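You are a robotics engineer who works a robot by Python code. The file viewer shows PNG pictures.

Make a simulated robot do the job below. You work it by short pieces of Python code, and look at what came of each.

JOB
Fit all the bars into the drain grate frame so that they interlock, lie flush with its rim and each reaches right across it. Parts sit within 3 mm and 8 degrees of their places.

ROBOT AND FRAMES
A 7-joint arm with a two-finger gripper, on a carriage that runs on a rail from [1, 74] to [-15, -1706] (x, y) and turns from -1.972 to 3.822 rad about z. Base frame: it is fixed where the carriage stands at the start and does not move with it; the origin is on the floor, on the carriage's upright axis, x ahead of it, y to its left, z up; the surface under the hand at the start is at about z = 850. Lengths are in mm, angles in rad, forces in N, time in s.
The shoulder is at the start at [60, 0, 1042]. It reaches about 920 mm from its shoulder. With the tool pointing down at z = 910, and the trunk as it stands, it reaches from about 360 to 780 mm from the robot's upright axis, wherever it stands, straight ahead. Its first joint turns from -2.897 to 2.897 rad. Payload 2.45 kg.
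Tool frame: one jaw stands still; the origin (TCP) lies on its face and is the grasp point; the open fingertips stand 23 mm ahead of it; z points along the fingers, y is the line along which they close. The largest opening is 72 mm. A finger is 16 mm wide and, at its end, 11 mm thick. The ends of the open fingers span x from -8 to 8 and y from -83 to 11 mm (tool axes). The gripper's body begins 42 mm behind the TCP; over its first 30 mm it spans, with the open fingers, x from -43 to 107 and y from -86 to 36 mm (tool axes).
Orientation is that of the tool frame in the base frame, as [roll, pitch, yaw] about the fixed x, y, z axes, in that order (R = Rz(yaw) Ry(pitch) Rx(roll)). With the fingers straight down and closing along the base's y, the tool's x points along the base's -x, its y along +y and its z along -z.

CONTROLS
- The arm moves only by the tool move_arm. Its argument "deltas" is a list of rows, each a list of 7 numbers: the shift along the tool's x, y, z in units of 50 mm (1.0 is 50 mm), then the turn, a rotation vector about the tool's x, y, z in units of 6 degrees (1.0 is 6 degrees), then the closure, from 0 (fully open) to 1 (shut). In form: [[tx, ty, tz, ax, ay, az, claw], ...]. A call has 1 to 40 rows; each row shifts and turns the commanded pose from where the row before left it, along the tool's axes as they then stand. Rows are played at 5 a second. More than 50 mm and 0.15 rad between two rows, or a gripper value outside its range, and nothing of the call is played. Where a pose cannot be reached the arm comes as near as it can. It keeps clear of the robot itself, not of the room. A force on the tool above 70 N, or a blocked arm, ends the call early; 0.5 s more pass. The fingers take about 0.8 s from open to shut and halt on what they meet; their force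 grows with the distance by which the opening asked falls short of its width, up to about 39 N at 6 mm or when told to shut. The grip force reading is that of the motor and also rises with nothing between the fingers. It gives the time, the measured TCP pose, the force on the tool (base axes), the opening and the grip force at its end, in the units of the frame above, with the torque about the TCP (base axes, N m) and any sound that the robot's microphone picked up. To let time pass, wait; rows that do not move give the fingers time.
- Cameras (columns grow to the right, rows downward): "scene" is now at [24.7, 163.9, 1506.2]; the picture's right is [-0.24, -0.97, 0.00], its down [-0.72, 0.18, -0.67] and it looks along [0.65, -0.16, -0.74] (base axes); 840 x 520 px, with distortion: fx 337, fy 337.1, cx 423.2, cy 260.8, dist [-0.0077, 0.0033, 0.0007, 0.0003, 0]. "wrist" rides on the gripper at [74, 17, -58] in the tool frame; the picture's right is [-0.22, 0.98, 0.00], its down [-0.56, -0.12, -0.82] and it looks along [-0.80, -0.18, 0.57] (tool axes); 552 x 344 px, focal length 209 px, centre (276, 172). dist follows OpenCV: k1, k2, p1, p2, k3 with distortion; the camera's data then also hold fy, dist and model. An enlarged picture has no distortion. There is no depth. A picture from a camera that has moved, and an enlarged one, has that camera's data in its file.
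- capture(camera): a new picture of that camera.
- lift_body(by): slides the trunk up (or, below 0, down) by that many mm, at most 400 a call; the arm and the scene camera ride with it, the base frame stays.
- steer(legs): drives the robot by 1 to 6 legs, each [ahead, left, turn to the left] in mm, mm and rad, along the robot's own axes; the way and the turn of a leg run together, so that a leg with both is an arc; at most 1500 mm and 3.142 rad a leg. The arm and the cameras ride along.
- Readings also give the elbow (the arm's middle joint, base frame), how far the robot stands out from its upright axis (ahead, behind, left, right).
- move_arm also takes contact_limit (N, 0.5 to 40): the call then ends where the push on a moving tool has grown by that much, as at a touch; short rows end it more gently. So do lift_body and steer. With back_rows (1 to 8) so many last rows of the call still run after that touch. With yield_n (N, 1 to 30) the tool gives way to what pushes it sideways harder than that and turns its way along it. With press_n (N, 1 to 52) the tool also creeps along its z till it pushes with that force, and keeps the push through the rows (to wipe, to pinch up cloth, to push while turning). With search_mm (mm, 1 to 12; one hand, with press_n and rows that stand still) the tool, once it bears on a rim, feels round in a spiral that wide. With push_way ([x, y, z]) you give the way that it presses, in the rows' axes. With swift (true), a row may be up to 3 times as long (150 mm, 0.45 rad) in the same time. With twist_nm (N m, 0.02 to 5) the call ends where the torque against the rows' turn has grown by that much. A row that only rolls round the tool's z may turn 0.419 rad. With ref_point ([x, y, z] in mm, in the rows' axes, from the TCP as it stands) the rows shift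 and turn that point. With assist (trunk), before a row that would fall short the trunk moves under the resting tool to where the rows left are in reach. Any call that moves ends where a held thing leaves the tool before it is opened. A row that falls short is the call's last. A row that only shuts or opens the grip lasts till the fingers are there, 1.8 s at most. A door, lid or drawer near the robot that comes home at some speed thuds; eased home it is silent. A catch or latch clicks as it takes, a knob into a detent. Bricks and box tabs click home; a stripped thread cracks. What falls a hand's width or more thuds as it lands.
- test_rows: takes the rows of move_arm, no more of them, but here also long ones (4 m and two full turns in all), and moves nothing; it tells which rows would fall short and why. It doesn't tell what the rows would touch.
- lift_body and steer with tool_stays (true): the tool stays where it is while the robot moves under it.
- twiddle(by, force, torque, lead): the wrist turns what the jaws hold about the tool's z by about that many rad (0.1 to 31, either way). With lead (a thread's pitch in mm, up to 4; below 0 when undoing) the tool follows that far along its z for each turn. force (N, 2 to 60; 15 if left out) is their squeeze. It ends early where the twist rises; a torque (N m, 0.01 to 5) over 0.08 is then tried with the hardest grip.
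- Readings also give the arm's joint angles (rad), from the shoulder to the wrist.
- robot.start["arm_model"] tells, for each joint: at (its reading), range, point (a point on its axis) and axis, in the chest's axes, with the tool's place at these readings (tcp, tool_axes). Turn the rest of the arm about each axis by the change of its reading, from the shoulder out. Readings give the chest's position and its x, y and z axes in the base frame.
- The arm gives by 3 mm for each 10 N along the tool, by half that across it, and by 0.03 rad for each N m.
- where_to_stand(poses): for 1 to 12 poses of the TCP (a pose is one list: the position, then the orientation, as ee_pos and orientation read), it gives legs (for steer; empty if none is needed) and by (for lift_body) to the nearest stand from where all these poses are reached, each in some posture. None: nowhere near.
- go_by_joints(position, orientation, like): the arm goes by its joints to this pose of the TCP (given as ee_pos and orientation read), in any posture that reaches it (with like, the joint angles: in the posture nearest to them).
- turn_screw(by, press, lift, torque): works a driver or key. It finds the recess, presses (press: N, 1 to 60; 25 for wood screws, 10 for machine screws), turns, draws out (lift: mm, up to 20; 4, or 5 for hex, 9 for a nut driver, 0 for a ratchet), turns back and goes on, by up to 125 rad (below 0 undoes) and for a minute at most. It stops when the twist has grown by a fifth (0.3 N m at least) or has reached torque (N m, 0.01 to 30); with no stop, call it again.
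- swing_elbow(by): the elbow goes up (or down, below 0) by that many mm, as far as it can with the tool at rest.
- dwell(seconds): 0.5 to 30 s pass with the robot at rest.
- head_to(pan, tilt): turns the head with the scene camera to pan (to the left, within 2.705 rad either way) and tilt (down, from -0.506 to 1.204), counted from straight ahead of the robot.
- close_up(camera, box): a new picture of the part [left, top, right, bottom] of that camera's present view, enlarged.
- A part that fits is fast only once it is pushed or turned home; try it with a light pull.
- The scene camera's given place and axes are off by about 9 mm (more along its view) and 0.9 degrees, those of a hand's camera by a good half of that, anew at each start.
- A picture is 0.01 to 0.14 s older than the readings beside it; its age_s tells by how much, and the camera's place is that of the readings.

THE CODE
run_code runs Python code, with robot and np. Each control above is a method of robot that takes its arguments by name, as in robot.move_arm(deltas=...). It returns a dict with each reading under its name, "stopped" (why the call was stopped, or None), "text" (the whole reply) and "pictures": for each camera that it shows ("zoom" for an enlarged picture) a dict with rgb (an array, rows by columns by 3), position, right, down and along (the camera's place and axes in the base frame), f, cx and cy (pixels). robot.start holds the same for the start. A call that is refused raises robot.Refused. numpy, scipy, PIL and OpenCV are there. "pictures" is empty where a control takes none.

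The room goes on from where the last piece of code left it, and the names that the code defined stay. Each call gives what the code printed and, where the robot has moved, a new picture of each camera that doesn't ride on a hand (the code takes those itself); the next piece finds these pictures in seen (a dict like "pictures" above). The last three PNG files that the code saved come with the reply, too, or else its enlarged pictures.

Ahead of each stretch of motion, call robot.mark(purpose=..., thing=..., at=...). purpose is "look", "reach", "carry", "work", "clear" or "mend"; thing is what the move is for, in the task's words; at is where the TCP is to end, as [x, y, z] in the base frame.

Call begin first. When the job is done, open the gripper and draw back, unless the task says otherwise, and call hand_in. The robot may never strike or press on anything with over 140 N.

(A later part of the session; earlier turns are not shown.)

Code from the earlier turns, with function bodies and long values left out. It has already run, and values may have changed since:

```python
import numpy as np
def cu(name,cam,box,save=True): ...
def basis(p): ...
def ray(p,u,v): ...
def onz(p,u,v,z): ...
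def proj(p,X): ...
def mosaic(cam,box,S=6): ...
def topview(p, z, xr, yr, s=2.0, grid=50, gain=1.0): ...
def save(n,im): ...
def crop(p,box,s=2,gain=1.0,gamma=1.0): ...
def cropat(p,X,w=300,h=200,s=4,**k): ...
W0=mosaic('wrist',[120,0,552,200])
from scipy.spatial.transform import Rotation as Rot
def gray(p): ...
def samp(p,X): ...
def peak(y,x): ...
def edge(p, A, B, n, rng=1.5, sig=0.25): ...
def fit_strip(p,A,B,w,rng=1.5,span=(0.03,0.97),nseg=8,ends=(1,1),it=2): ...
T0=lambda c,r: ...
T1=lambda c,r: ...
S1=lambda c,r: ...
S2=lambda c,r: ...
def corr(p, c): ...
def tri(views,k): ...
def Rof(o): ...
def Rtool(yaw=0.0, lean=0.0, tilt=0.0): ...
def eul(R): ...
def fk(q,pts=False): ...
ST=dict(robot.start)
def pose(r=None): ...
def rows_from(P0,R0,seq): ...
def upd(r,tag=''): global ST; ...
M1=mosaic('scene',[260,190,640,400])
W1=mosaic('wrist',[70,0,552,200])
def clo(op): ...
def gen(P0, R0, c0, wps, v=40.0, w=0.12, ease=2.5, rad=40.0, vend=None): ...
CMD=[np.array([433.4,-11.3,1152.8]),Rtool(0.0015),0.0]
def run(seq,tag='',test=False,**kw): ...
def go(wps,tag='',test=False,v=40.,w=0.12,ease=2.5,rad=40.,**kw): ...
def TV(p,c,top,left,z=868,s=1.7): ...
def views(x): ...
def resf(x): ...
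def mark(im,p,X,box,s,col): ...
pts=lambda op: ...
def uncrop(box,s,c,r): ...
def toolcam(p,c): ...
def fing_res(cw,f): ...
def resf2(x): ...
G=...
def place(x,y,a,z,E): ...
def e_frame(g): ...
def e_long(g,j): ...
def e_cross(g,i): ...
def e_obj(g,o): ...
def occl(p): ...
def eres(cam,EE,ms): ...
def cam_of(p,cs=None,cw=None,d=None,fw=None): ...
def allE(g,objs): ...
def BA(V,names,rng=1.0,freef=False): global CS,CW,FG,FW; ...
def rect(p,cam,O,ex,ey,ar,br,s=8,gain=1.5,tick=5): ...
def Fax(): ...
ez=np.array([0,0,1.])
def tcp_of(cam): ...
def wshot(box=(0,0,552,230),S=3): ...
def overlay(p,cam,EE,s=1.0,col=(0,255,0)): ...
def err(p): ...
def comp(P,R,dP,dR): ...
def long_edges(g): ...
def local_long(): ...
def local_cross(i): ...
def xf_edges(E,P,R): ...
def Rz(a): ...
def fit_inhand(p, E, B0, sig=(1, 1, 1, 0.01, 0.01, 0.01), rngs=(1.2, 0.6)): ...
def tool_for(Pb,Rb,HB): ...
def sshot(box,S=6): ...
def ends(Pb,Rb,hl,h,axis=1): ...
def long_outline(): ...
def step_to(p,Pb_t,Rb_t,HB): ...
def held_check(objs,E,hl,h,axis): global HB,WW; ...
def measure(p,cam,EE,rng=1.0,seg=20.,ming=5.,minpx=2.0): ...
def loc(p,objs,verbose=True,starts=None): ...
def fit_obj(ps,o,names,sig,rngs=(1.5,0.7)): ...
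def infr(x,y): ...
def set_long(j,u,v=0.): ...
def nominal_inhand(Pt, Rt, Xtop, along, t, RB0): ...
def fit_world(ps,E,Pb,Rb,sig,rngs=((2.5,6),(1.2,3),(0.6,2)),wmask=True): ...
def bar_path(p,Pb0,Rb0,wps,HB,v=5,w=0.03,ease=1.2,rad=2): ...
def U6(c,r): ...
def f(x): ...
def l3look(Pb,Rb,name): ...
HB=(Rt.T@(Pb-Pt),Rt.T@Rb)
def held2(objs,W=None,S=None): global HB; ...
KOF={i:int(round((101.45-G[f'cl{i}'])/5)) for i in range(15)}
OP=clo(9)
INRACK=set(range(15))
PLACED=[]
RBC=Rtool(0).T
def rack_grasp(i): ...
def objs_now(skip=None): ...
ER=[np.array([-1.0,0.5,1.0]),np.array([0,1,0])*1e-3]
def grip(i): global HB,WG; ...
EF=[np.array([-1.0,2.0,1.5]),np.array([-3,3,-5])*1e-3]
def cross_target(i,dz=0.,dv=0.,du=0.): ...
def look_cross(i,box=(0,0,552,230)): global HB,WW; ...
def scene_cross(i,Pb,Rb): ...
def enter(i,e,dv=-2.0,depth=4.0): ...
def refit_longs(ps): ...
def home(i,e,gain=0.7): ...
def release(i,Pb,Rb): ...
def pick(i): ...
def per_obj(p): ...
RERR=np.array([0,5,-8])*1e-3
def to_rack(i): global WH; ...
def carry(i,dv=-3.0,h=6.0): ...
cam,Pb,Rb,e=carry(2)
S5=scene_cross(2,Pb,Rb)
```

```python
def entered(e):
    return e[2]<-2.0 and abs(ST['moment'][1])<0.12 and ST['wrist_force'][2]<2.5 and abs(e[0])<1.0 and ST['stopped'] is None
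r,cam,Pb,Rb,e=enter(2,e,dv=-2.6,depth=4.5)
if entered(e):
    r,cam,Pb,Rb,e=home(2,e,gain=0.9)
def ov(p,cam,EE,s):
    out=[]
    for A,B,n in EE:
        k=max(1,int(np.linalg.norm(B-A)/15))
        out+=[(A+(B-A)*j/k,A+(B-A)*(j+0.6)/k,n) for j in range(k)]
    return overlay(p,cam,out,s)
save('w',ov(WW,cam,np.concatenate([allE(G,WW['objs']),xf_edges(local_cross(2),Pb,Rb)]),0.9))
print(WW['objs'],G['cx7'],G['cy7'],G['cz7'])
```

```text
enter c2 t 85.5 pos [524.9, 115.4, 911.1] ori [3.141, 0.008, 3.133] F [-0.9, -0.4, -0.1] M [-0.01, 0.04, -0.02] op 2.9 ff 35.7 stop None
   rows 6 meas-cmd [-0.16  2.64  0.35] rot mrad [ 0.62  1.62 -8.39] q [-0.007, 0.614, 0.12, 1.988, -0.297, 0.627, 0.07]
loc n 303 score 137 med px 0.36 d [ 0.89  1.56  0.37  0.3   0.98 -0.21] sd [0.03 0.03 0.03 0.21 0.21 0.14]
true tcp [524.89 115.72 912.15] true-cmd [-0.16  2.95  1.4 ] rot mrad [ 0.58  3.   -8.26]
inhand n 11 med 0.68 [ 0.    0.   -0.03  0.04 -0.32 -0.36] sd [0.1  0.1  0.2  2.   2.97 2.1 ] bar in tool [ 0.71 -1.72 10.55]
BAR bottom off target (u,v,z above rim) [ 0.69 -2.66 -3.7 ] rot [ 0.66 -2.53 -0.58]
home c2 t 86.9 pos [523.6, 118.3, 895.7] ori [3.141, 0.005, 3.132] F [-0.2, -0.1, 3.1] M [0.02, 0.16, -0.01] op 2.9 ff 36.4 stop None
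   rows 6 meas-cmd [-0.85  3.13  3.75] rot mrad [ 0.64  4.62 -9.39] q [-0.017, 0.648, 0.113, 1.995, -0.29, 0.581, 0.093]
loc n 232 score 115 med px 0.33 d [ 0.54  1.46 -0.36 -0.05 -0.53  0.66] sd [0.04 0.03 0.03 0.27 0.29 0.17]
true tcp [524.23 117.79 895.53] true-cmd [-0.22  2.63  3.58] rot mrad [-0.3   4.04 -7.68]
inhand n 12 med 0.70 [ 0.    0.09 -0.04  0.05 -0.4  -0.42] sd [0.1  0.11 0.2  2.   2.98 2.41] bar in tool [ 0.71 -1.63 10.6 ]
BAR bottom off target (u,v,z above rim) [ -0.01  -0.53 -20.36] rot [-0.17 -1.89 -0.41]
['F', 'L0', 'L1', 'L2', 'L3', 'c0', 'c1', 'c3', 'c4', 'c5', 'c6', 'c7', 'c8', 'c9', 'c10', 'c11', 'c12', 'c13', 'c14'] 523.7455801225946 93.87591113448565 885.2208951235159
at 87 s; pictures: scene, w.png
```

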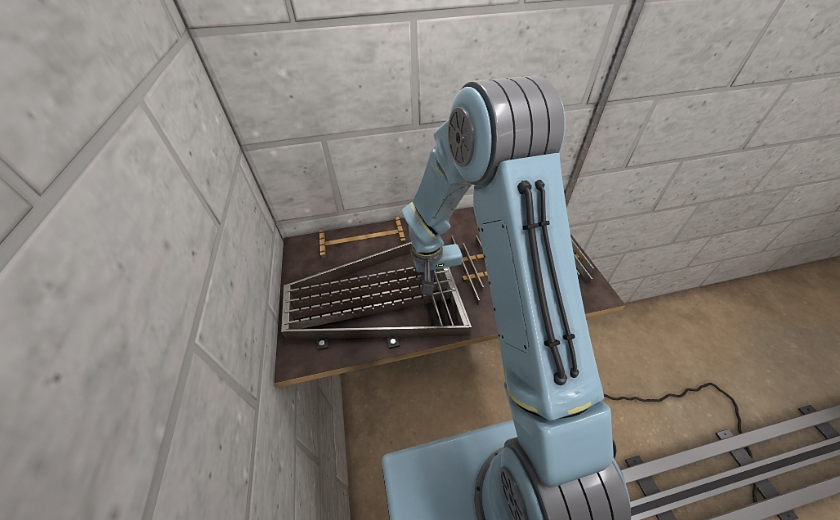

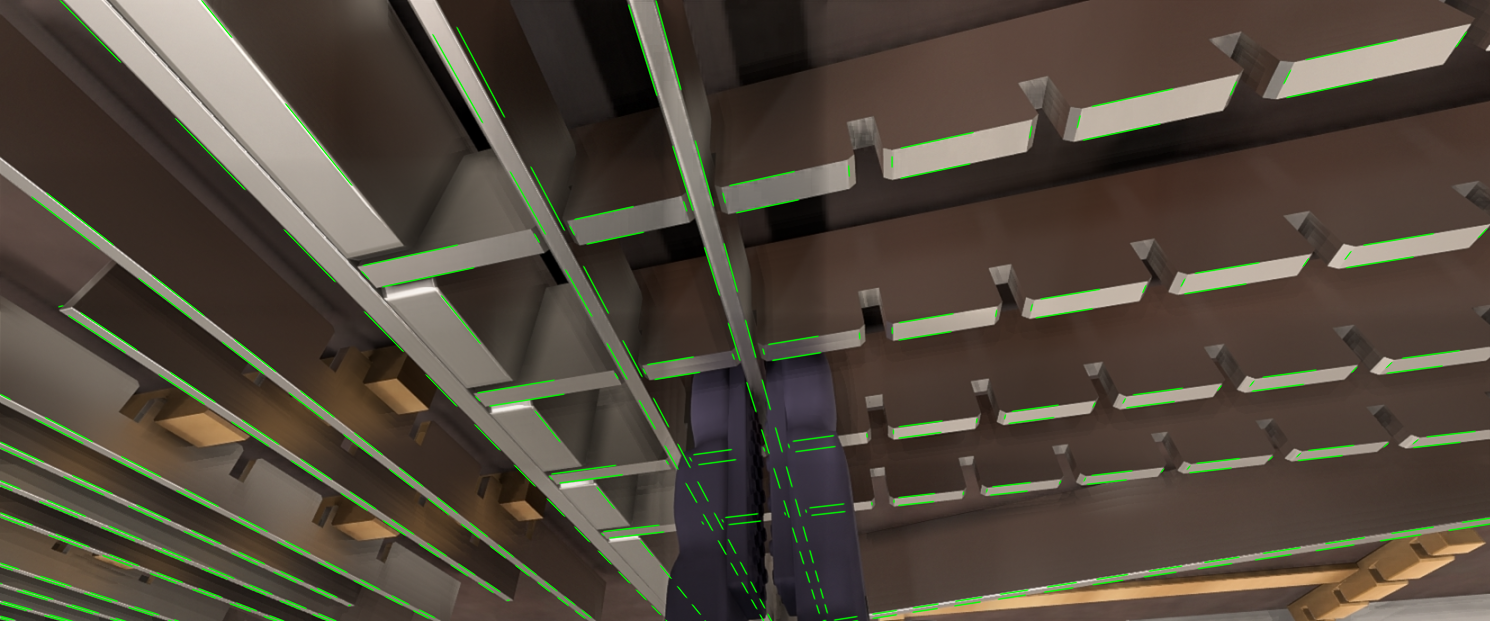

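```python
G.update(Rx=551.85,Ry=-141.5,Ra=-0.0074,zR=862.0,Rw=6.0,Ru=30.05)
def e_rack(g):
    E=[]; w=g['Rw']
    for s in(1,-1):
        for k in range(-7,7):
            a=k*22.04+4; b=k*22.04+18; c=s*g['Ru']; E+=[(c+w,a,c+w,b,1,0),(c-w,a,c-w,b,-1,0)]
    return place(g['Rx'],g['Ry'],g['Ra'],g['zR'],E)
def e_obj(g,o): return e_frame(g) if o=='F' else e_rack(g) if o=='R' else e_long(g,int(o[1:])) if o[0]=='L' else e_cross(g,int(o[1:]))
fit_obj([WH,WG,W0,W1,M1],'R',['Rx','Ra','zR','Rw','Ru'],[1,.002,1,.5,.5],rngs=(1.5,0.7))
def objs_rack(i,skip=None): return ['F','R']+[f'c{j}' for j in sorted(INRACK) if j!=skip and abs(j-i)<=5]
LF=['F','L0','L1','L2','L3']
def to_rack(i):
    global WH
    Pg,Rg,n=rack_grasp(i); robot.mark(purpose='reach',thing='cross bar of %d mm'%round(2*G[f'cl{i}']),at=Pg.round(1).tolist())
    P,R=comp(Pg+n*2.3+ez*23,Rg,ER[0],RERR); P1=CMD[0].copy(); R1=CMD[1]; s=R1[:,1]*1.5
    r=go([(P1+s+ez*3,R1,OP,2,10),(P1+s+ez*42,R1,OP,18,25),(P+ez*26,R,OP,16,45),(P,R,OP,0,16)],'hover c%d'%i)
    WH=wshot((0,0,552,230)); cam=loc(WH,objs_rack(i)); dP,dR=err(WH); ER[:]=[dP,RERR]
    print('jaw clearance %.2f'%((tcp_of(cam)[0]-Pg)@n))
    return cam
def grip(i):
    global WG,HB
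    Pg,Rg,n=rack_grasp(i); P,R=comp(Pg,Rg,ER[0]+[0,0.4,0],RERR)
    seq=gen(*CMD,[(P+n*2.4+ez*14,R,OP),(P+n*2.2+ez*3,R,OP),(P,R,OP)],v=10,rad=3,ease=1.5)+[(P,R,1.0)]
    r=run(seq,'grip c%d'%i)
    WG=wshot((0,0,552,230)); cam=loc(WG,objs_rack(i,i)); err(WG); Pt,Rt=tcp_of(cam)
    a=G[f'ca{i}']; B0=nominal_inhand(Pt,Rt,[G[f'cx{i}'],G[f'cy{i}'],G['zc']],np.array([np.cos(a),np.sin(a),0]),3,RBC)
    HB=(B0[0],B0[1]); print('in tool',HB[0])
    return cam,Pt+Rt@HB[0],Rt@HB[1]
def look_cross(i,box=(0,0,552,200)):
    global WW
    WW=wshot(box); cam=loc(WW,LF); dP,dR=err(WW)
    Pt,Rt=tcp_of(cam); Pb,Rb=Pt+Rt@HB[0],Rt@HB[1]
    O,eu,ev=Fax(); Rf=np.array([eu,ev,ez]); e=Rf@(Pb+Rb@[0,0,-20]-cross_target(i,0)[0])
    print('BAR bottom off target (u,v,z above rim)',e,'rot',Rot.from_matrix(Rf@Rb).as_rotvec()*1e3)
    return cam,Pb,Rb,e,dP,dR
def scene_end(i,Pb,Rb,sv=True):
    c=cam_of(M1); X=Pb+Rb@[-G[f'cl{i}'],0,0]; m=(proj(c,X)-[M1['cx'],M1['cy']])/6+[423.2,260.8]
    S=sshot([m[0]-70,m[1]-55,m[0]+70,m[1]+31]); sc=loc(S,LF,verbose=False); q=dict(S); q.update(sc)
    o,s=edge(q,X-Rb[:,1]*0.9,X+Rb[:,1]*0.9,-Rb[:,0],rng=2.5,sig=0.3); print('scene: near end stands out by %.2f (strength %.0f)'%(o,s))
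    if sv: save('c1',ov(S,sc,xf_edges(local_cross(i),Pb,Rb),1.0))
    return o,s
def cycle(i):
    cam,Pb,Rb=pick(i)
    cam,Pb,Rb,e=carry(i); scene_end(i,Pb,Rb)
    return cam,Pb,Rb,e
release(2,Pb,Rb)
cam,Pb,Rb,e=cycle(10)
save('w',ov(WG,cam_of(WG),allE(G,WG['objs']),0.6))
```

```text
R [25, 22, 56, 56, 56] {'Rx': 551.9163, 'Ra': -0.0073, 'zR': 862.9926, 'Rw': 6.0698, 'Ru': 30.061} sd [0.0515, 0.0001, 0.0764, 0.0108, 0.0139]
release c2 t 87.5 pos [522.2, 116.3, 893.6] ori [3.141, 0.005, 3.132] F [-0.2, 1.3, 0.8] M [0.02, -0.01, -0.01] op 7.9 ff 0.0 stop None
   rows 1 meas-cmd [-2.22  1.15  0.15] rot mrad [ 0.64  4.62 -9.39] q [-0.017, 0.649, 0.113, 1.997, -0.29, 0.578, 0.093]
hover c10 t 90.4 pos [551.0, -203.2, 906.3] ori [3.139, 0.003, 3.134] F [0.9, -0.9, -0.5] M [-0.02, -0.02, -0.02] op 7.9 ff 0.0 stop None
   rows 13 meas-cmd [-3.1   0.81 -0.51] rot mrad [ 2.58  1.99 -8.22] q [0.604, 0.789, 0.152, 1.614, -0.382, 0.873, -0.607]
loc n 182 score 151 med px 0.14 d [-0.61  1.2   0.55  0.28 -0.29 -0.11] sd [0.05 0.05 0.03 0.34 0.27 0.19]
true tcp [ 552.91 -202.61  907.25] true-cmd [-1.19  1.39  0.43] rot mrad [ 2.06  0.67 -7.09]
jaw clearance 3.41
grip c10 t 92.4 pos [549.3, -206.3, 882.8] ori [3.139, 0.003, 3.132] F [0.2, -0.7, -0.4] M [0.01, 0.03, -0.01] op 2.8 ff 35.7 stop None
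   rows 5 meas-cmd [-3.34  1.5  -0.73] rot mrad [  2.58   1.99 -10.22] q [0.607, 0.827, 0.145, 1.623, -0.374, 0.817, -0.592]
loc n 171 score 142 med px 0.16 d [ 0.83  0.88  0.3  -0.02 -0.38  0.09] sd [0.04 0.04 0.03 0.28 0.25 0.19]
true tcp [ 550.56 -206.11  883.57] true-cmd [-2.08  1.69  0.03] rot mrad [ 1.36  0.38 -7.75]
in tool [-0.84 -1.67  8.6 ]
carry c10 t 95.8 pos [524.1, 136.9, 919.5] ori [3.139, 0.003, 3.132] F [-0.6, 0.2, -1.5] M [0.03, -0.01, 0.0] op 2.8 ff 36.1 stop None
   rows 16 meas-cmd [0.36 1.52 0.19] rot mrad [ 2.6   6.61 -9.96] q [-0.054, 0.604, 0.122, 1.976, -0.295, 0.656, 0.099]
loc n 146 score 84 med px 0.28 d [ 0.27  1.04 -0.68  2.97 -0.68 -1.2 ] sd [0.07 0.07 0.04 0.54 0.42 0.2 ]
true tcp [524.6  138.38 919.36] true-cmd [0.87 3.   0.04] rot mrad [ 1.66  7.08 -6.63]
BAR bottom off target (u,v,z above rim) [ 1.64 -2.95  5.46] rot [1.66 2.09 1.36]
scene: near end stands out by 0.35 (strength 82)
at 96 s; pictures: scene, c1.png, w.png
```

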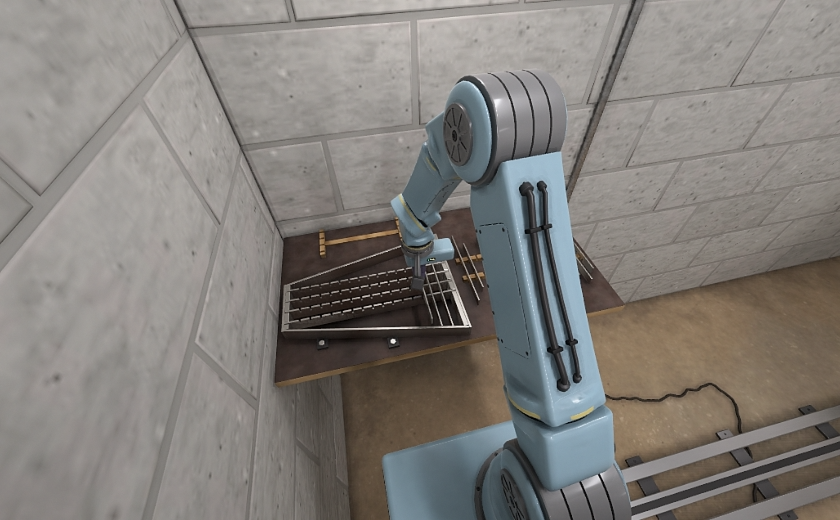

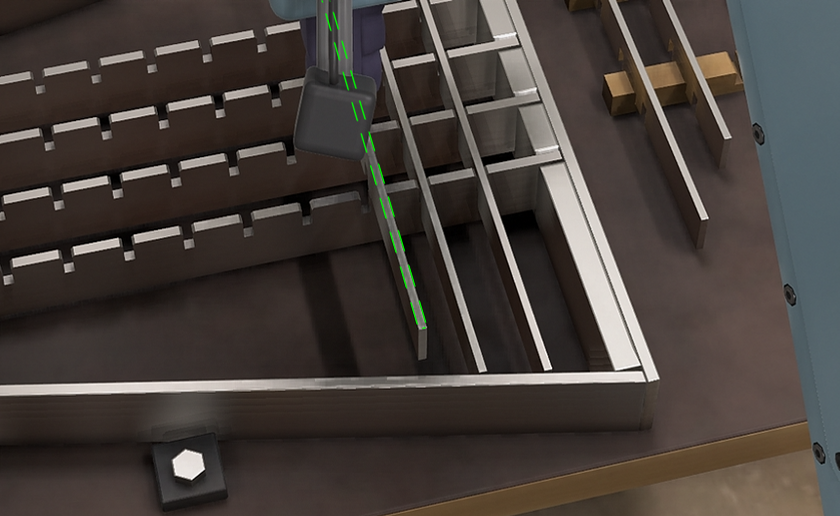

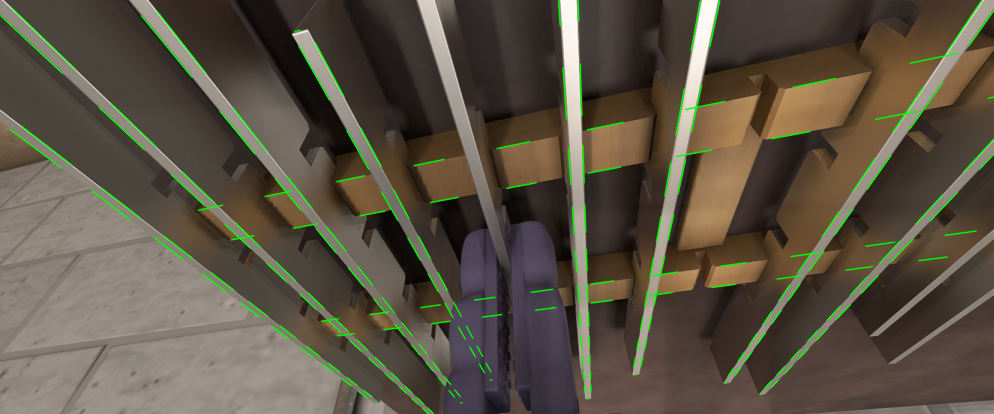

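```python
XS=[-0.25]
def insert(i,e,so=0.):
    e=e.copy(); x0=EF[0][0]; e[0]+=0.65*(XS[0]-x0)-0.5*np.clip(so,-1,1)
    r,cam,Pb,Rb,e=enter(i,e,dv=-2.6,depth=4.5)
    if not entered(e):
        print('NOT ENTERED'); scene_end(i,Pb,Rb); return False,cam,Pb,Rb,e
    r,cam,Pb,Rb,e=home(i,e,gain=1.0)
    ok=e[2]<-19.3 and e[2]>-21.5
    o,s=scene_end(i,Pb,Rb); print('SEATED' if ok else 'NOT SEATED')
    return ok,cam,Pb,Rb,e
ok,cam,Pb,Rb,e=insert(10,e,0.35)
```

```text
enter c10 t 97.4 pos [521.4, 137.1, 908.7] ori [3.139, 0.003, 3.134] F [1.0, 0.6, -0.8] M [0.01, -0.05, 0.0] op 2.8 ff 35.5 stop None
   rows 6 meas-cmd [-1.6   1.37 -0.65] rot mrad [ 2.6   6.61 -7.96] q [-0.058, 0.62, 0.117, 1.986, -0.29, 0.625, 0.112]
loc n 140 score 83 med px 0.30 d [-0.76  1.19  0.05  1.16  1.44 -0.1 ] sd [0.07 0.07 0.04 0.54 0.41 0.19]
true tcp [522.69 138.48 910.12] true-cmd [-0.3   2.75  0.77] rot mrad [ 1.35  6.74 -6.08]
BAR bottom off target (u,v,z above rim) [-0.26 -2.87 -3.77] rot [1.35 1.74 1.92]
home c10 t 98.9 pos [522.3, 141.1, 893.1] ori [3.139, 0.003, 3.132] F [-0.8, 0.2, 5.6] M [0.0, 0.15, 0.01] op 2.8 ff 36.0 stop None
   rows 6 meas-cmd [-0.97  2.5   2.47] rot mrad [ 2.6   6.61 -9.96] q [-0.054, 0.653, 0.131, 1.988, -0.311, 0.588, 0.155]
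loc n 113 score 72 med px 0.28 d [ 0.52  0.46  0.33  1.73 -0.18 -2.72] sd [0.07 0.06 0.03 0.57 0.5  0.19]
true tcp [522.71 141.45 893.88] true-cmd [-0.56  2.85  3.26] rot mrad [ 1.08  7.7  -7.14]
BAR bottom off target (u,v,z above rim) [ -0.29   0.09 -20.01] rot [1.07 2.7  0.86]
scene: near end stands out by 0.28 (strength 128)
SEATED
at 99 s; pictures: scene, c1.png
```

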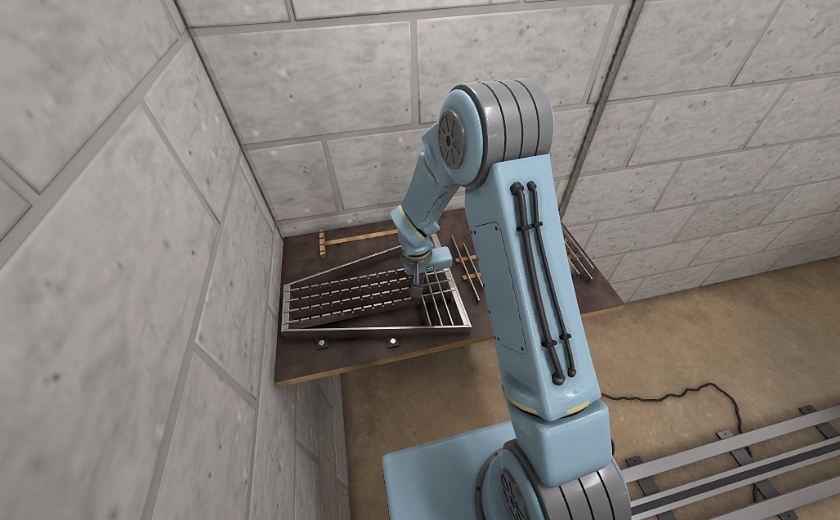

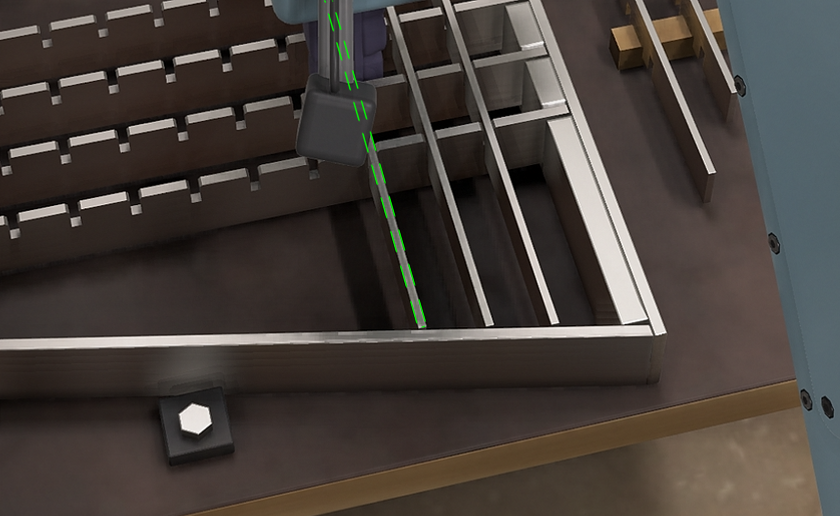

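```python
def full(prev,i):
    global cam,Pb,Rb,e,ok
    release(prev,Pb,Rb)
    cam,Pb,Rb=pick(i)
    EF[0]=np.array([XS[0],EF[0][1],0.6])
    cam,Pb,Rb,e=carry(i); o,s=scene_end(i,Pb,Rb,sv=False); print('stands out',ST['stands out'])
    assert 2.5<e[2]<9 and abs(e[0])<3.5 and abs(e[1]+3)<3 and abs(o-0.3)<1.0 and len(WW['ms'])>40, 'check hover over frame'
    ok,cam,Pb,Rb,e=insert(i,e,o-0.3)
    return ok
full(10,5)
```

```text
release c10 t 99.5 pos [521.1, 141.1, 892.1] ori [3.14, 0.002, 3.134] F [-0.3, 0.7, 0.9] M [0.01, 0.03, 0.02] op 8.0 ff 0.0 stop None
   rows 1 meas-cmd [-2.05  2.47 -0.03] rot mrad [ 1.6   7.61 -7.96] q [-0.056, 0.654, 0.131, 1.99, -0.311, 0.585, 0.157]
hover c5 t 102.0 pos [552.7, -92.0, 906.4] ori [3.14, 0.004, 3.134] F [-0.2, 0.0, 0.1] M [0.0, -0.02, -0.04] op 8.0 ff 0.0 stop None
   rows 11 meas-cmd [-0.79  2.87 -0.13] rot mrad [ 1.58  0.99 -8.23] q [0.419, 0.71, 0.143, 1.794, -0.346, 0.75, -0.377]
loc n 183 score 134 med px 0.21 d [-0.23 -0.09  0.46  0.5   0.12 -1.1 ] sd [0.05 0.05 0.03 0.33 0.28 0.17]
true tcp [553.41 -91.88 906.05] true-cmd [-0.08  2.98 -0.48] rot mrad [ 2.23  0.39 -7.75]
jaw clearance 3.90
grip c5 t 103.8 pos [550.1, -97.0, 884.2] ori [3.138, 0.004, 3.134] F [0.9, 2.0, 0.6] M [0.09, -0.04, 0.0] op 2.6 ff 36.4 stop None
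   rows 5 meas-cmd [-2.25  2.15 -0.25] rot mrad [ 3.58  0.99 -8.22] q [0.426, 0.745, 0.138, 1.808, -0.337, 0.693, -0.367]
loc n 165 score 130 med px 0.19 d [-0.89 -0.1   0.33  0.03  1.06  1.02] sd [0.04 0.04 0.03 0.29 0.26 0.17]
true tcp [549.57 -96.29 884.51] true-cmd [-2.79  2.86  0.07] rot mrad [ 3.84  0.34 -7.64]
in tool [-2.66 -1.67  9.56]
carry c5 t 106.8 pos [522.6, 161.7, 920.7] ori [3.14, 0.002, 3.134] F [-0.1, 0.4, -1.2] M [0.0, -0.02, -0.03] op 2.6 ff 36.2 stop None
   rows 14 meas-cmd [1.1  3.27 0.46] rot mrad [ 1.6   7.64 -7.96] q [-0.082, 0.604, 0.15, 1.965, -0.326, 0.672, 0.169]
loc n 164 score 96 med px 0.26 d [ 0.01  0.57 -0.07  0.91 -0.17 -1.4 ] sd [0.07 0.07 0.03 0.5  0.38 0.17]
true tcp [522.63 161.92 921.78] true-cmd [1.13 3.49 1.54] rot mrad [ 1.47  8.06 -7.33]
BAR bottom off target (u,v,z above rim) [ 1.28 -2.46  6.93] rot [1.46 3.06 0.67]
scene: near end stands out by 0.36 (strength 96)
stands out [580.0, 228.0, 225.0, 1987.0]
enter c5 t 108.5 pos [521.2, 160.8, 909.5] ori [3.14, 0.002, 3.134] F [0.4, -0.6, -0.8] M [0.02, -0.01, 0.01] op 2.6 ff 35.9 stop None
   rows 6 meas-cmd [0.06 2.51 0.7 ] rot mrad [ 1.6   7.64 -7.96] q [-0.086, 0.625, 0.145, 1.976, -0.323, 0.637, 0.182]
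loc n 152 score 93 med px 0.22 d [ 0.51  0.14 -0.21  2.55  0.3  -0.25] sd [0.07 0.07 0.03 0.52 0.39 0.17]
true tcp [521.48 161.15 910.29] true-cmd [0.34 2.85 1.49] rot mrad [ 1.86  8.05 -7.02]
BAR bottom off target (u,v,z above rim) [ 0.15 -3.23 -4.55] rot [1.85 3.05 0.98]
home c5 t 109.8 pos [520.3, 164.5, 894.8] ori [3.14, 0.004, 3.135] F [2.1, 0.3, 5.1] M [0.01, 0.03, -0.03] op 2.6 ff 36.3 stop None
   rows 6 meas-cmd [-0.72  2.98  3.94] rot mrad [ 1.59  5.64 -6.96] q [-0.101, 0.654, 0.134, 1.981, -0.318, 0.593, 0.206]
loc n 127 score 82 med px 0.20 d [ 0.84  0.55 -0.01  1.69 -0.39 -0.93] sd [0.06 0.06 0.03 0.55 0.4  0.16]
true tcp [521.18 164.5  894.77] true-cmd [0.16 2.98 3.91] rot mrad [ 1.59  6.09 -6.22]
BAR bottom off target (u,v,z above rim) [ -0.13   0.12 -20.07] rot [1.59 1.1  1.78]
scene: near end stands out by 0.25 (strength 97)
SEATED
at 110 s; pictures: scene, c1.png
```

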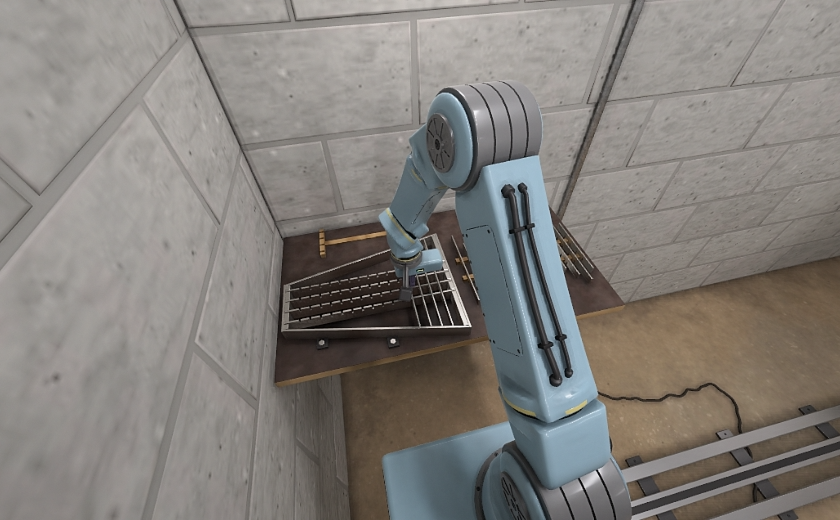

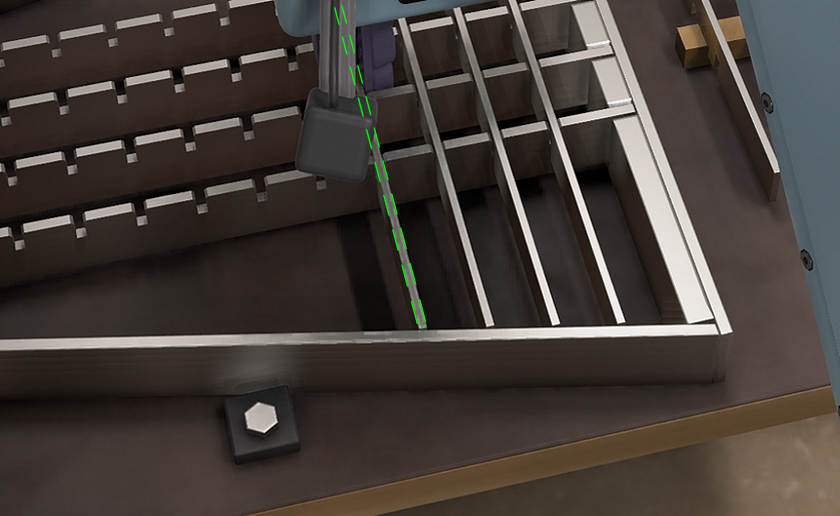

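```python
def grip(i):
    global WG,HB
    Pg,Rg,n=rack_grasp(i); h=ER[0]; pe=np.array([0.25*h[0]+0.75*-2.1,0.35*h[1]+0.65*1.9,0.3*h[2]+0.3]); P,R=comp(Pg,Rg,pe,RERR)
    seq=gen(*CMD,[(P+n*2.3+ez*14,R,OP),(P+n*2.2+ez*3,R,OP),(P,R,OP)],v=10,rad=3,ease=1.5)+[(P,R,1.0)]
    r=run(seq,'grip c%d'%i)
    WG=wshot((0,0,552,230)); cam=loc(WG,objs_rack(i,i)); dP,_=err(WG); Pt,Rt=tcp_of(cam); ER[0]=np.array([-1.6,1.7,0.3])
    a=G[f'ca{i}']; HB=nominal_inhand(Pt,Rt,[G[f'cx{i}'],G[f'cy{i}'],G['zc']],np.array([np.cos(a),np.sin(a),0]),3,RBC); print('in tool',HB[0])
    assert abs(HB[0][0])<3.6 and 6<HB[0][2]<13,'grip offset'
    return cam,Pt+Rt@HB[0],Rt@HB[1]
ER[0]=np.array([-1.6,1.7,0.3]); XS[0]=0.0
full(5,13)
```

```text
release c5 t 110.5 pos [519.3, 163.7, 891.1] ori [3.14, 0.004, 3.135] F [-0.3, -0.5, 0.5] M [0.0, -0.02, -0.01] op 7.8 ff 0.0 stop None
   rows 1 meas-cmd [-2.04  2.13 -1.26] rot mrad [ 1.59  5.64 -6.96] q [-0.103, 0.658, 0.134, 1.983, -0.318, 0.588, 0.209]
hover c13 t 114.2 pos [547.3, -271.6, 903.5] ori [3.14, -0.004, 3.137] F [0.4, -0.8, -0.2] M [0.03, 0.06, 0.0] op 7.8 ff 0.1 stop None
   rows 16 meas-cmd [-5.28 -0.07 -3.17] rot mrad [ 1.59  9.   -5.26] q [0.695, 0.86, 0.145, 1.457, -0.407, 0.979, -0.757]
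loc n 115 score 94 med px 0.11 d [-0.87 -0.07  0.16 -1.15  1.4   0.12] sd [0.08 0.08 0.07 0.52 0.56 0.39]
true tcp [ 549.41 -271.49  904.9 ] true-cmd [-3.17  0.04 -1.76] rot mrad [ 3.62  6.39 -6.95]
jaw clearance 0.63
grip c13 t 115.8 pos [549.3, -272.7, 883.8] ori [3.14, -0.005, 3.137] F [0.1, -0.7, 0.6] M [-0.03, 0.02, -0.03] op 2.8 ff 36.5 stop None
   rows 5 meas-cmd [-4.03  0.68 -0.39] rot mrad [ 1.6  10.   -5.26] q [0.709, 0.897, 0.166, 1.457, -0.429, 0.942, -0.724]
loc n 104 score 91 med px 0.10 d [ 0.35 -0.3  -0.45 -1.    0.94  0.54] sd [0.06 0.06 0.06 0.47 0.52 0.36]
true tcp [ 550.37 -272.49  884.13] true-cmd [-2.96  0.89 -0.06] rot mrad [ 3.96  8.28 -6.13]
in tool [-0.62 -1.67  9.16]
carry c13 t 119.9 pos [523.7, 180.9, 920.6] ori [3.14, -0.005, 3.137] F [0.8, 0.4, -1.2] M [-0.01, -0.01, 0.0] op 2.8 ff 36.0 stop None
   rows 19 meas-cmd [ 0.15 -0.06  0.74] rot mrad [ 1.59  6.7  -4.97] q [-0.129, 0.616, 0.143, 1.939, -0.318, 0.696, 0.185]
loc n 174 score 101 med px 0.25 d [ 1.63  0.34 -0.27  1.05  0.27 -1.22] sd [0.06 0.07 0.03 0.51 0.36 0.16]
true tcp [524.63 182.31 921.27] true-cmd [1.08 1.35 1.41] rot mrad [ 3.32  7.1  -5.65]
BAR bottom off target (u,v,z above rim) [ 1.04 -5.03  6.81] rot [3.32 2.11 2.35]
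scene: near end stands out by 0.16 (strength 116)
stands out [584.0, 228.0, 225.0, 1987.0]
enter c13 t 121.6 pos [521.8, 184.1, 911.7] ori [3.14, -0.004, 3.137] F [1.9, -1.1, -0.7] M [-0.03, -0.09, 0.03] op 2.8 ff 36.1 stop None
   rows 7 meas-cmd [-1.36  0.7   3.15] rot mrad [ 1.59  5.7  -4.97] q [-0.122, 0.635, 0.161, 1.948, -0.339, 0.663, 0.229]
loc n 165 score 103 med px 0.22 d [-0.03  0.5  -0.11  1.49  0.07 -0.11] sd [0.06 0.07 0.03 0.5  0.35 0.15]
true tcp [523.36 185.24 911.31] true-cmd [0.2  1.85 2.76] rot mrad [ 4.08  5.47 -6.13]
BAR bottom off target (u,v,z above rim) [-0.21 -2.09 -3.16] rot [4.09 0.48 1.85]
home c13 t 123.1 pos [523.4, 186.5, 893.5] ori [3.14, -0.004, 3.137] F [-2.1, -3.3, 11.3] M [-0.07, 0.12, 0.01] op 2.8 ff 35.8 stop None
   rows 6 meas-cmd [0.02 1.01 4.29] rot mrad [ 1.59  5.7  -4.97] q [-0.136, 0.674, 0.15, 1.946, -0.335, 0.625, 0.25]
loc n 135 score 91 med px 0.19 d [-0.48  0.18 -0.54 -0.34 -0.21  0.81] sd [0.06 0.06 0.03 0.52 0.35 0.14]
true tcp [523.72 187.64 894.41] true-cmd [0.34 2.15 5.2 ] rot mrad [ 2.79  5.98 -6.21]
BAR bottom off target (u,v,z above rim) [  0.12   0.27 -20.06] rot [2.8  0.99 1.78]
scene: near end stands out by 0.10 (strength 147)
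SEATED
at 123 s; pictures: scene, c1.png
```

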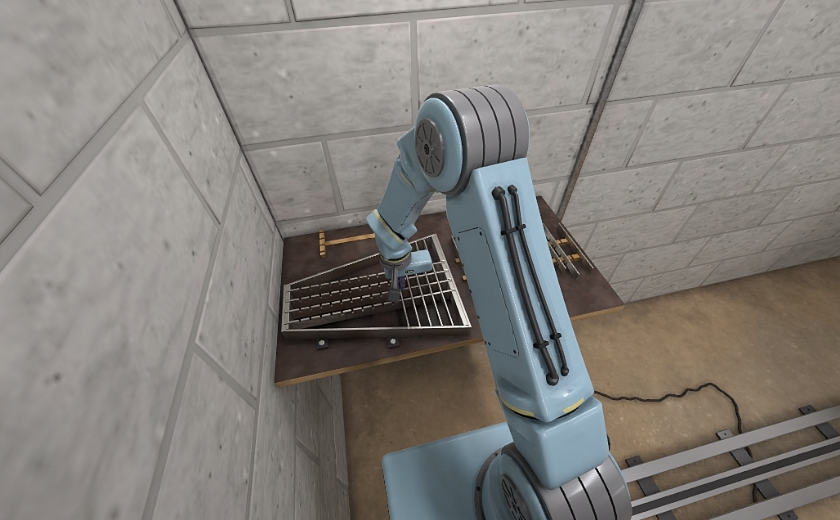

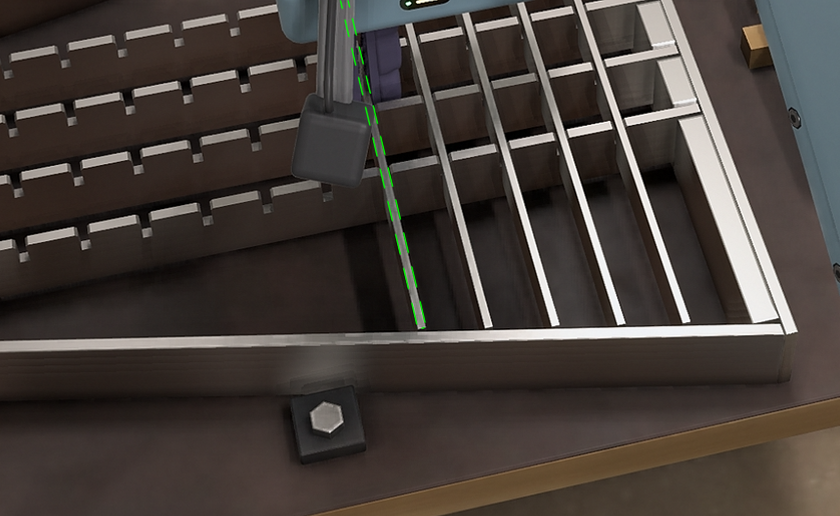

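```python
def grip(i):
    global WG,HB
    Pg,Rg,n=rack_grasp(i); h=ER[0]; pe=np.array([0.3*h[0]+0.7*-2.2,0.45*h[1]+0.55*1.7,0.3*h[2]+0.3]); P,R=comp(Pg,Rg,pe,RERR)
    seq=gen(*CMD,[(P+n*2.3+ez*18,R,OP),(P+n*2.2+ez*3,R,OP),(P,R,OP)],v=9,rad=2,ease=1.5)+[(P,R,1.0)]
    r=run(seq,'grip c%d'%i)
    WG=wshot((0,0,552,230)); cam=loc(WG,objs_rack(i,i)); dP,_=err(WG); Pt,Rt=tcp_of(cam); ER[0]=np.array([-1.9,1.4,0.0])
    a=G[f'ca{i}']; HB=nominal_inhand(Pt,Rt,[G[f'cx{i}'],G[f'cy{i}'],G['zc']],np.array([np.cos(a),np.sin(a),0]),3,RBC); print('in tool',HB[0])
    assert abs(HB[0][0])<3.6 and 6<HB[0][2]<13,'grip offset'
    return cam,Pt+Rt@HB[0],Rt@HB[1]
EF[0][1]=2.3
full(13,0)
```

```text
release c13 t 123.9 pos [522.3, 187.1, 890.1] ori [3.141, -0.005, 3.137] F [0.3, 0.1, 0.0] M [0.02, -0.01, -0.04] op 7.9 ff 0.1 stop None
   rows 1 meas-cmd [-0.76  2.11 -0.61] rot mrad [ 0.59  6.7  -4.97] q [-0.138, 0.677, 0.148, 1.95, -0.333, 0.616, 0.253]
hover c0 t 126.2 pos [555.0, 16.0, 909.6] ori [3.14, -0.004, 3.137] F [-0.4, 0.7, 0.3] M [0.02, -0.03, -0.02] op 7.9 ff 0.0 stop None
   rows 10 meas-cmd [0.25 0.92 2.93] rot mrad [ 1.59  9.   -5.13] q [0.222, 0.674, 0.157, 1.868, -0.351, 0.717, -0.143]
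loc n 122 score 89 med px 0.16 d [ 0.09  0.93  0.93 -0.76  1.52  0.74] sd [0.07 0.08 0.04 0.47 0.41 0.17]
true tcp [555.26  16.22 910.1 ] true-cmd [0.51 1.14 3.43] rot mrad [ 3.24  7.55 -5.73]
jaw clearance 1.76
grip c0 t 128.2 pos [553.2, 13.8, 884.0] ori [3.141, -0.007, 3.132] F [0.2, -2.7, 1.3] M [-0.04, -0.02, -0.01] op 2.7 ff 36.3 stop None
   rows 6 meas-cmd [-1.32  0.77  1.36] rot mrad [  0.63  12.   -10.13] q [0.215, 0.719, 0.143, 1.88, -0.344, 0.651, -0.115]
loc n 100 score 62 med px 0.27 d [-1.11 -0.42  0.18 -0.44  2.36 -0.01] sd [0.07 0.07 0.04 0.43 0.45 0.2 ]
true tcp [553.71  14.67 884.55] true-cmd [-0.8   1.64  1.92] rot mrad [ 2.45  7.32 -6.69]
in tool [ 0.56 -1.67  9.59]
carry c0 t 130.8 pos [523.1, 207.1, 921.3] ori [3.139, -0.007, 3.134] F [0.8, -0.8, -0.1] M [0.01, -0.01, -0.02] op 2.7 ff 35.8 stop None
   rows 12 meas-cmd [-1.79  1.93  1.02] rot mrad [ 2.61  9.66 -7.98] q [-0.162, 0.63, 0.169, 1.915, -0.349, 0.712, 0.257]
loc n 185 score 115 med px 0.23 d [2.17 1.13 1.01 0.49 0.39 0.  ] sd [0.06 0.07 0.03 0.47 0.31 0.14]
true tcp [524.68 207.38 921.26] true-cmd [-0.21  2.21  0.99] rot mrad [ 2.08  8.56 -6.17]
BAR bottom off target (u,v,z above rim) [-0.31 -3.03  6.39] rot [2.07 3.57 1.82]
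scene: near end stands out by 0.40 (strength 102)
stands out [585.0, 228.0, 225.0, 1987.0]
enter c0 t 132.5 pos [524.2, 208.6, 909.7] ori [3.139, -0.007, 3.134] F [-0.2, -0.1, -0.7] M [0.0, 0.01, -0.02] op 2.7 ff 36.3 stop None
   rows 6 meas-cmd [-0.92  3.    0.31] rot mrad [ 2.61  9.66 -7.98] q [-0.169, 0.651, 0.162, 1.916, -0.347, 0.684, 0.271]
loc n 181 score 112 med px 0.23 d [ 0.51  1.17 -0.43  0.7   0.27 -2.25] sd [0.05 0.06 0.03 0.46 0.3  0.13]
true tcp [525.1  208.85 910.24] true-cmd [-0.03  3.25  0.84] rot mrad [ 2.16  8.31 -5.88]
BAR bottom off target (u,v,z above rim) [ 0.1  -1.56 -4.64] rot [2.16 3.31 2.11]
home c0 t 133.9 pos [524.1, 209.3, 895.0] ori [3.137, -0.005, 3.134] F [0.8, 0.8, 5.1] M [-0.02, -0.05, -0.01] op 2.7 ff 36.5 stop None
   rows 6 meas-cmd [-0.93  2.14  3.47] rot mrad [ 4.6   7.66 -7.98] q [-0.178, 0.682, 0.155, 1.922, -0.342, 0.642, 0.29]
loc n 138 score 91 med px 0.22 d [ 1.38  0.51 -0.77  1.21 -0.95 -0.37] sd [0.05 0.06 0.03 0.53 0.33 0.14]
true tcp [524.95 210.03 894.61] true-cmd [-0.09  2.87  3.07] rot mrad [ 2.98  6.56 -6.44]
BAR bottom off target (u,v,z above rim) [ -0.01  -0.36 -20.27] rot [2.97 1.57 1.55]
scene: near end stands out by 0.34 (strength 112)
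SEATED
at 134 s; pictures: scene, c1.png
```

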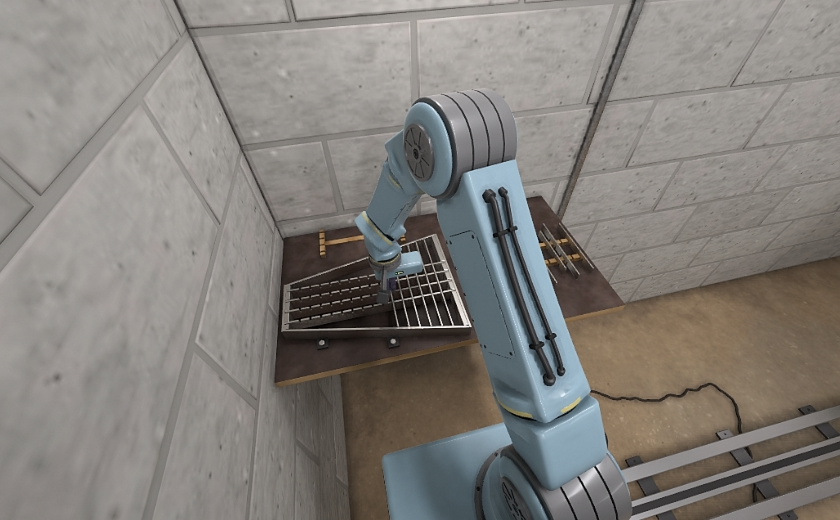

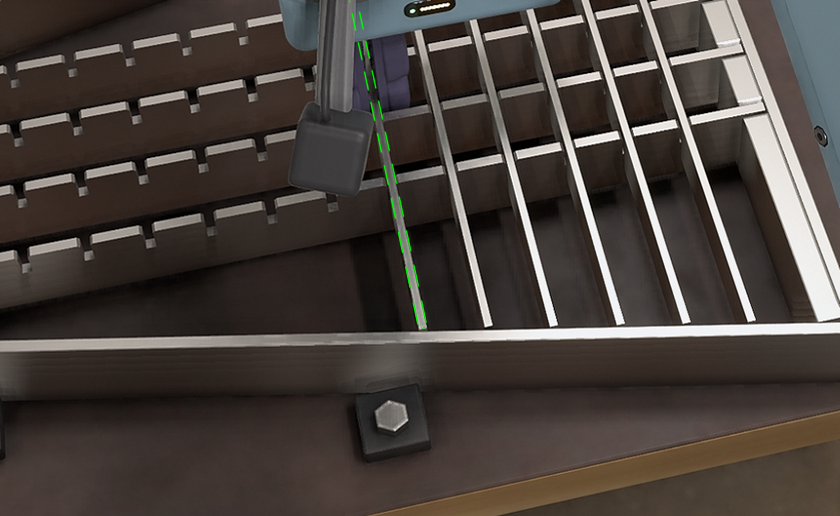

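```python
full(0,9)
```

```text
release c0 t 134.6 pos [524.0, 209.4, 894.8] ori [3.137, -0.007, 3.134] F [0.9, 1.1, -0.3] M [-0.08, -0.02, 0.0] op 7.7 ff 0.1 stop None
   rows 1 meas-cmd [-1.15  2.12  1.77] rot mrad [ 4.61  9.66 -7.98] q [-0.178, 0.682, 0.155, 1.922, -0.342, 0.642, 0.29]
hover c9 t 137.9 pos [551.7, -181.7, 906.1] ori [3.137, -0.007, 3.134] F [0.7, 1.0, 0.2] M [0.04, -0.01, -0.01] op 7.7 ff 0.0 stop None
   rows 15 meas-cmd [-1.82  1.37 -0.87] rot mrad [ 4.62 11.98 -8.14] q [0.578, 0.771, 0.157, 1.656, -0.386, 0.853, -0.56]
loc n 148 score 124 med px 0.12 d [ 1.1  -0.26  0.37  0.96  0.81  1.06] sd [0.06 0.05 0.03 0.38 0.32 0.18]
true tcp [ 551.28 -181.86  907.08] true-cmd [-2.24  1.21  0.11] rot mrad [ 3.42  8.21 -7.47]
jaw clearance 2.11
grip c9 t 139.9 pos [551.3, -184.0, 884.2] ori [3.137, -0.007, 3.134] F [0.3, 1.0, 0.6] M [-0.02, -0.01, -0.02] op 2.7 ff 36.2 stop None
   rows 6 meas-cmd [-2.52  1.45  0.57] rot mrad [ 4.62 11.98 -8.14] q [0.576, 0.813, 0.15, 1.655, -0.38, 0.806, -0.545]
loc n 137 score 112 med px 0.16 d [ 0.03  1.74  0.27 -0.03 -1.07  1.91] sd [0.05 0.04 0.03 0.33 0.32 0.18]
true tcp [ 552.22 -184.28  884.29] true-cmd [-1.6   1.17  0.65] rot mrad [ 2.99  8.19 -7.17]
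in tool [ 0.58 -1.67  9.32]
carry c9 t 143.8 pos [526.2, 229.2, 922.5] ori [3.137, -0.007, 3.134] F [-0.1, -0.3, -0.8] M [0.02, -0.02, 0.0] op 2.7 ff 36.0 stop None
   rows 18 meas-cmd [1.1  0.9  2.49] rot mrad [ 4.61  8.78 -7.98] q [-0.202, 0.642, 0.176, 1.885, -0.36, 0.735, 0.297]
loc n 201 score 122 med px 0.26 d [ 1.4   0.58 -0.14  1.84  1.42 -1.85] sd [0.05 0.06 0.03 0.44 0.29 0.12]
true tcp [526.1  230.79 922.58] true-cmd [1.   2.5  2.57] rot mrad [ 3.39  7.05 -6.41]
BAR bottom off target (u,v,z above rim) [ 0.94 -2.61  7.97] rot [3.39 2.06 1.58]
scene: near end stands out by 0.23 (strength 106)
stands out [586.0, 228.0, 225.0, 1987.0]
enter c9 t 145.7 pos [524.8, 229.1, 909.5] ori [3.14, -0.007, 3.136] F [-1.1, -0.8, -1.5] M [-0.04, 0.05, -0.02] op 2.7 ff 36.4 stop None
   rows 7 meas-cmd [0.03 0.8  1.96] rot mrad [ 1.6   8.79 -5.98] q [-0.206, 0.665, 0.169, 1.89, -0.358, 0.703, 0.311]
loc n 188 score 107 med px 0.28 d [0.49 1.69 0.88 0.69 0.16 0.59] sd [0.05 0.06 0.03 0.43 0.28 0.13]
true tcp [525.86 230.28 909.72] true-cmd [1.08 1.97 2.18] rot mrad [ 2.6   8.51 -6.91]
BAR bottom off target (u,v,z above rim) [ 0.66 -3.15 -4.89] rot [2.59 3.52 1.09]
home c9 t 147.3 pos [524.6, 232.1, 894.1] ori [3.138, -0.003, 3.133] F [-0.8, -0.2, 5.4] M [0.0, 0.04, 0.03] op 2.7 ff 36.6 stop None
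   rows 6 meas-cmd [0.46 0.64 4.17] rot mrad [ 3.59  4.78 -8.97] q [-0.22, 0.696, 0.162, 1.892, -0.353, 0.663, 0.333]
loc n 143 score 99 med px 0.21 d [ 0.27  1.23 -0.3   0.82 -0.34  0.89] sd [0.05 0.05 0.03 0.46 0.3  0.12]
true tcp [525.65 233.63 894.47] true-cmd [1.51 2.17 4.54] rot mrad [ 3.38  6.38 -6.13]
BAR bottom off target (u,v,z above rim) [  0.49   0.23 -20.14] rot [3.38 1.39 1.86]
scene: near end stands out by 0.12 (strength 167)
SEATED
at 147 s; pictures: scene, c1.png
```

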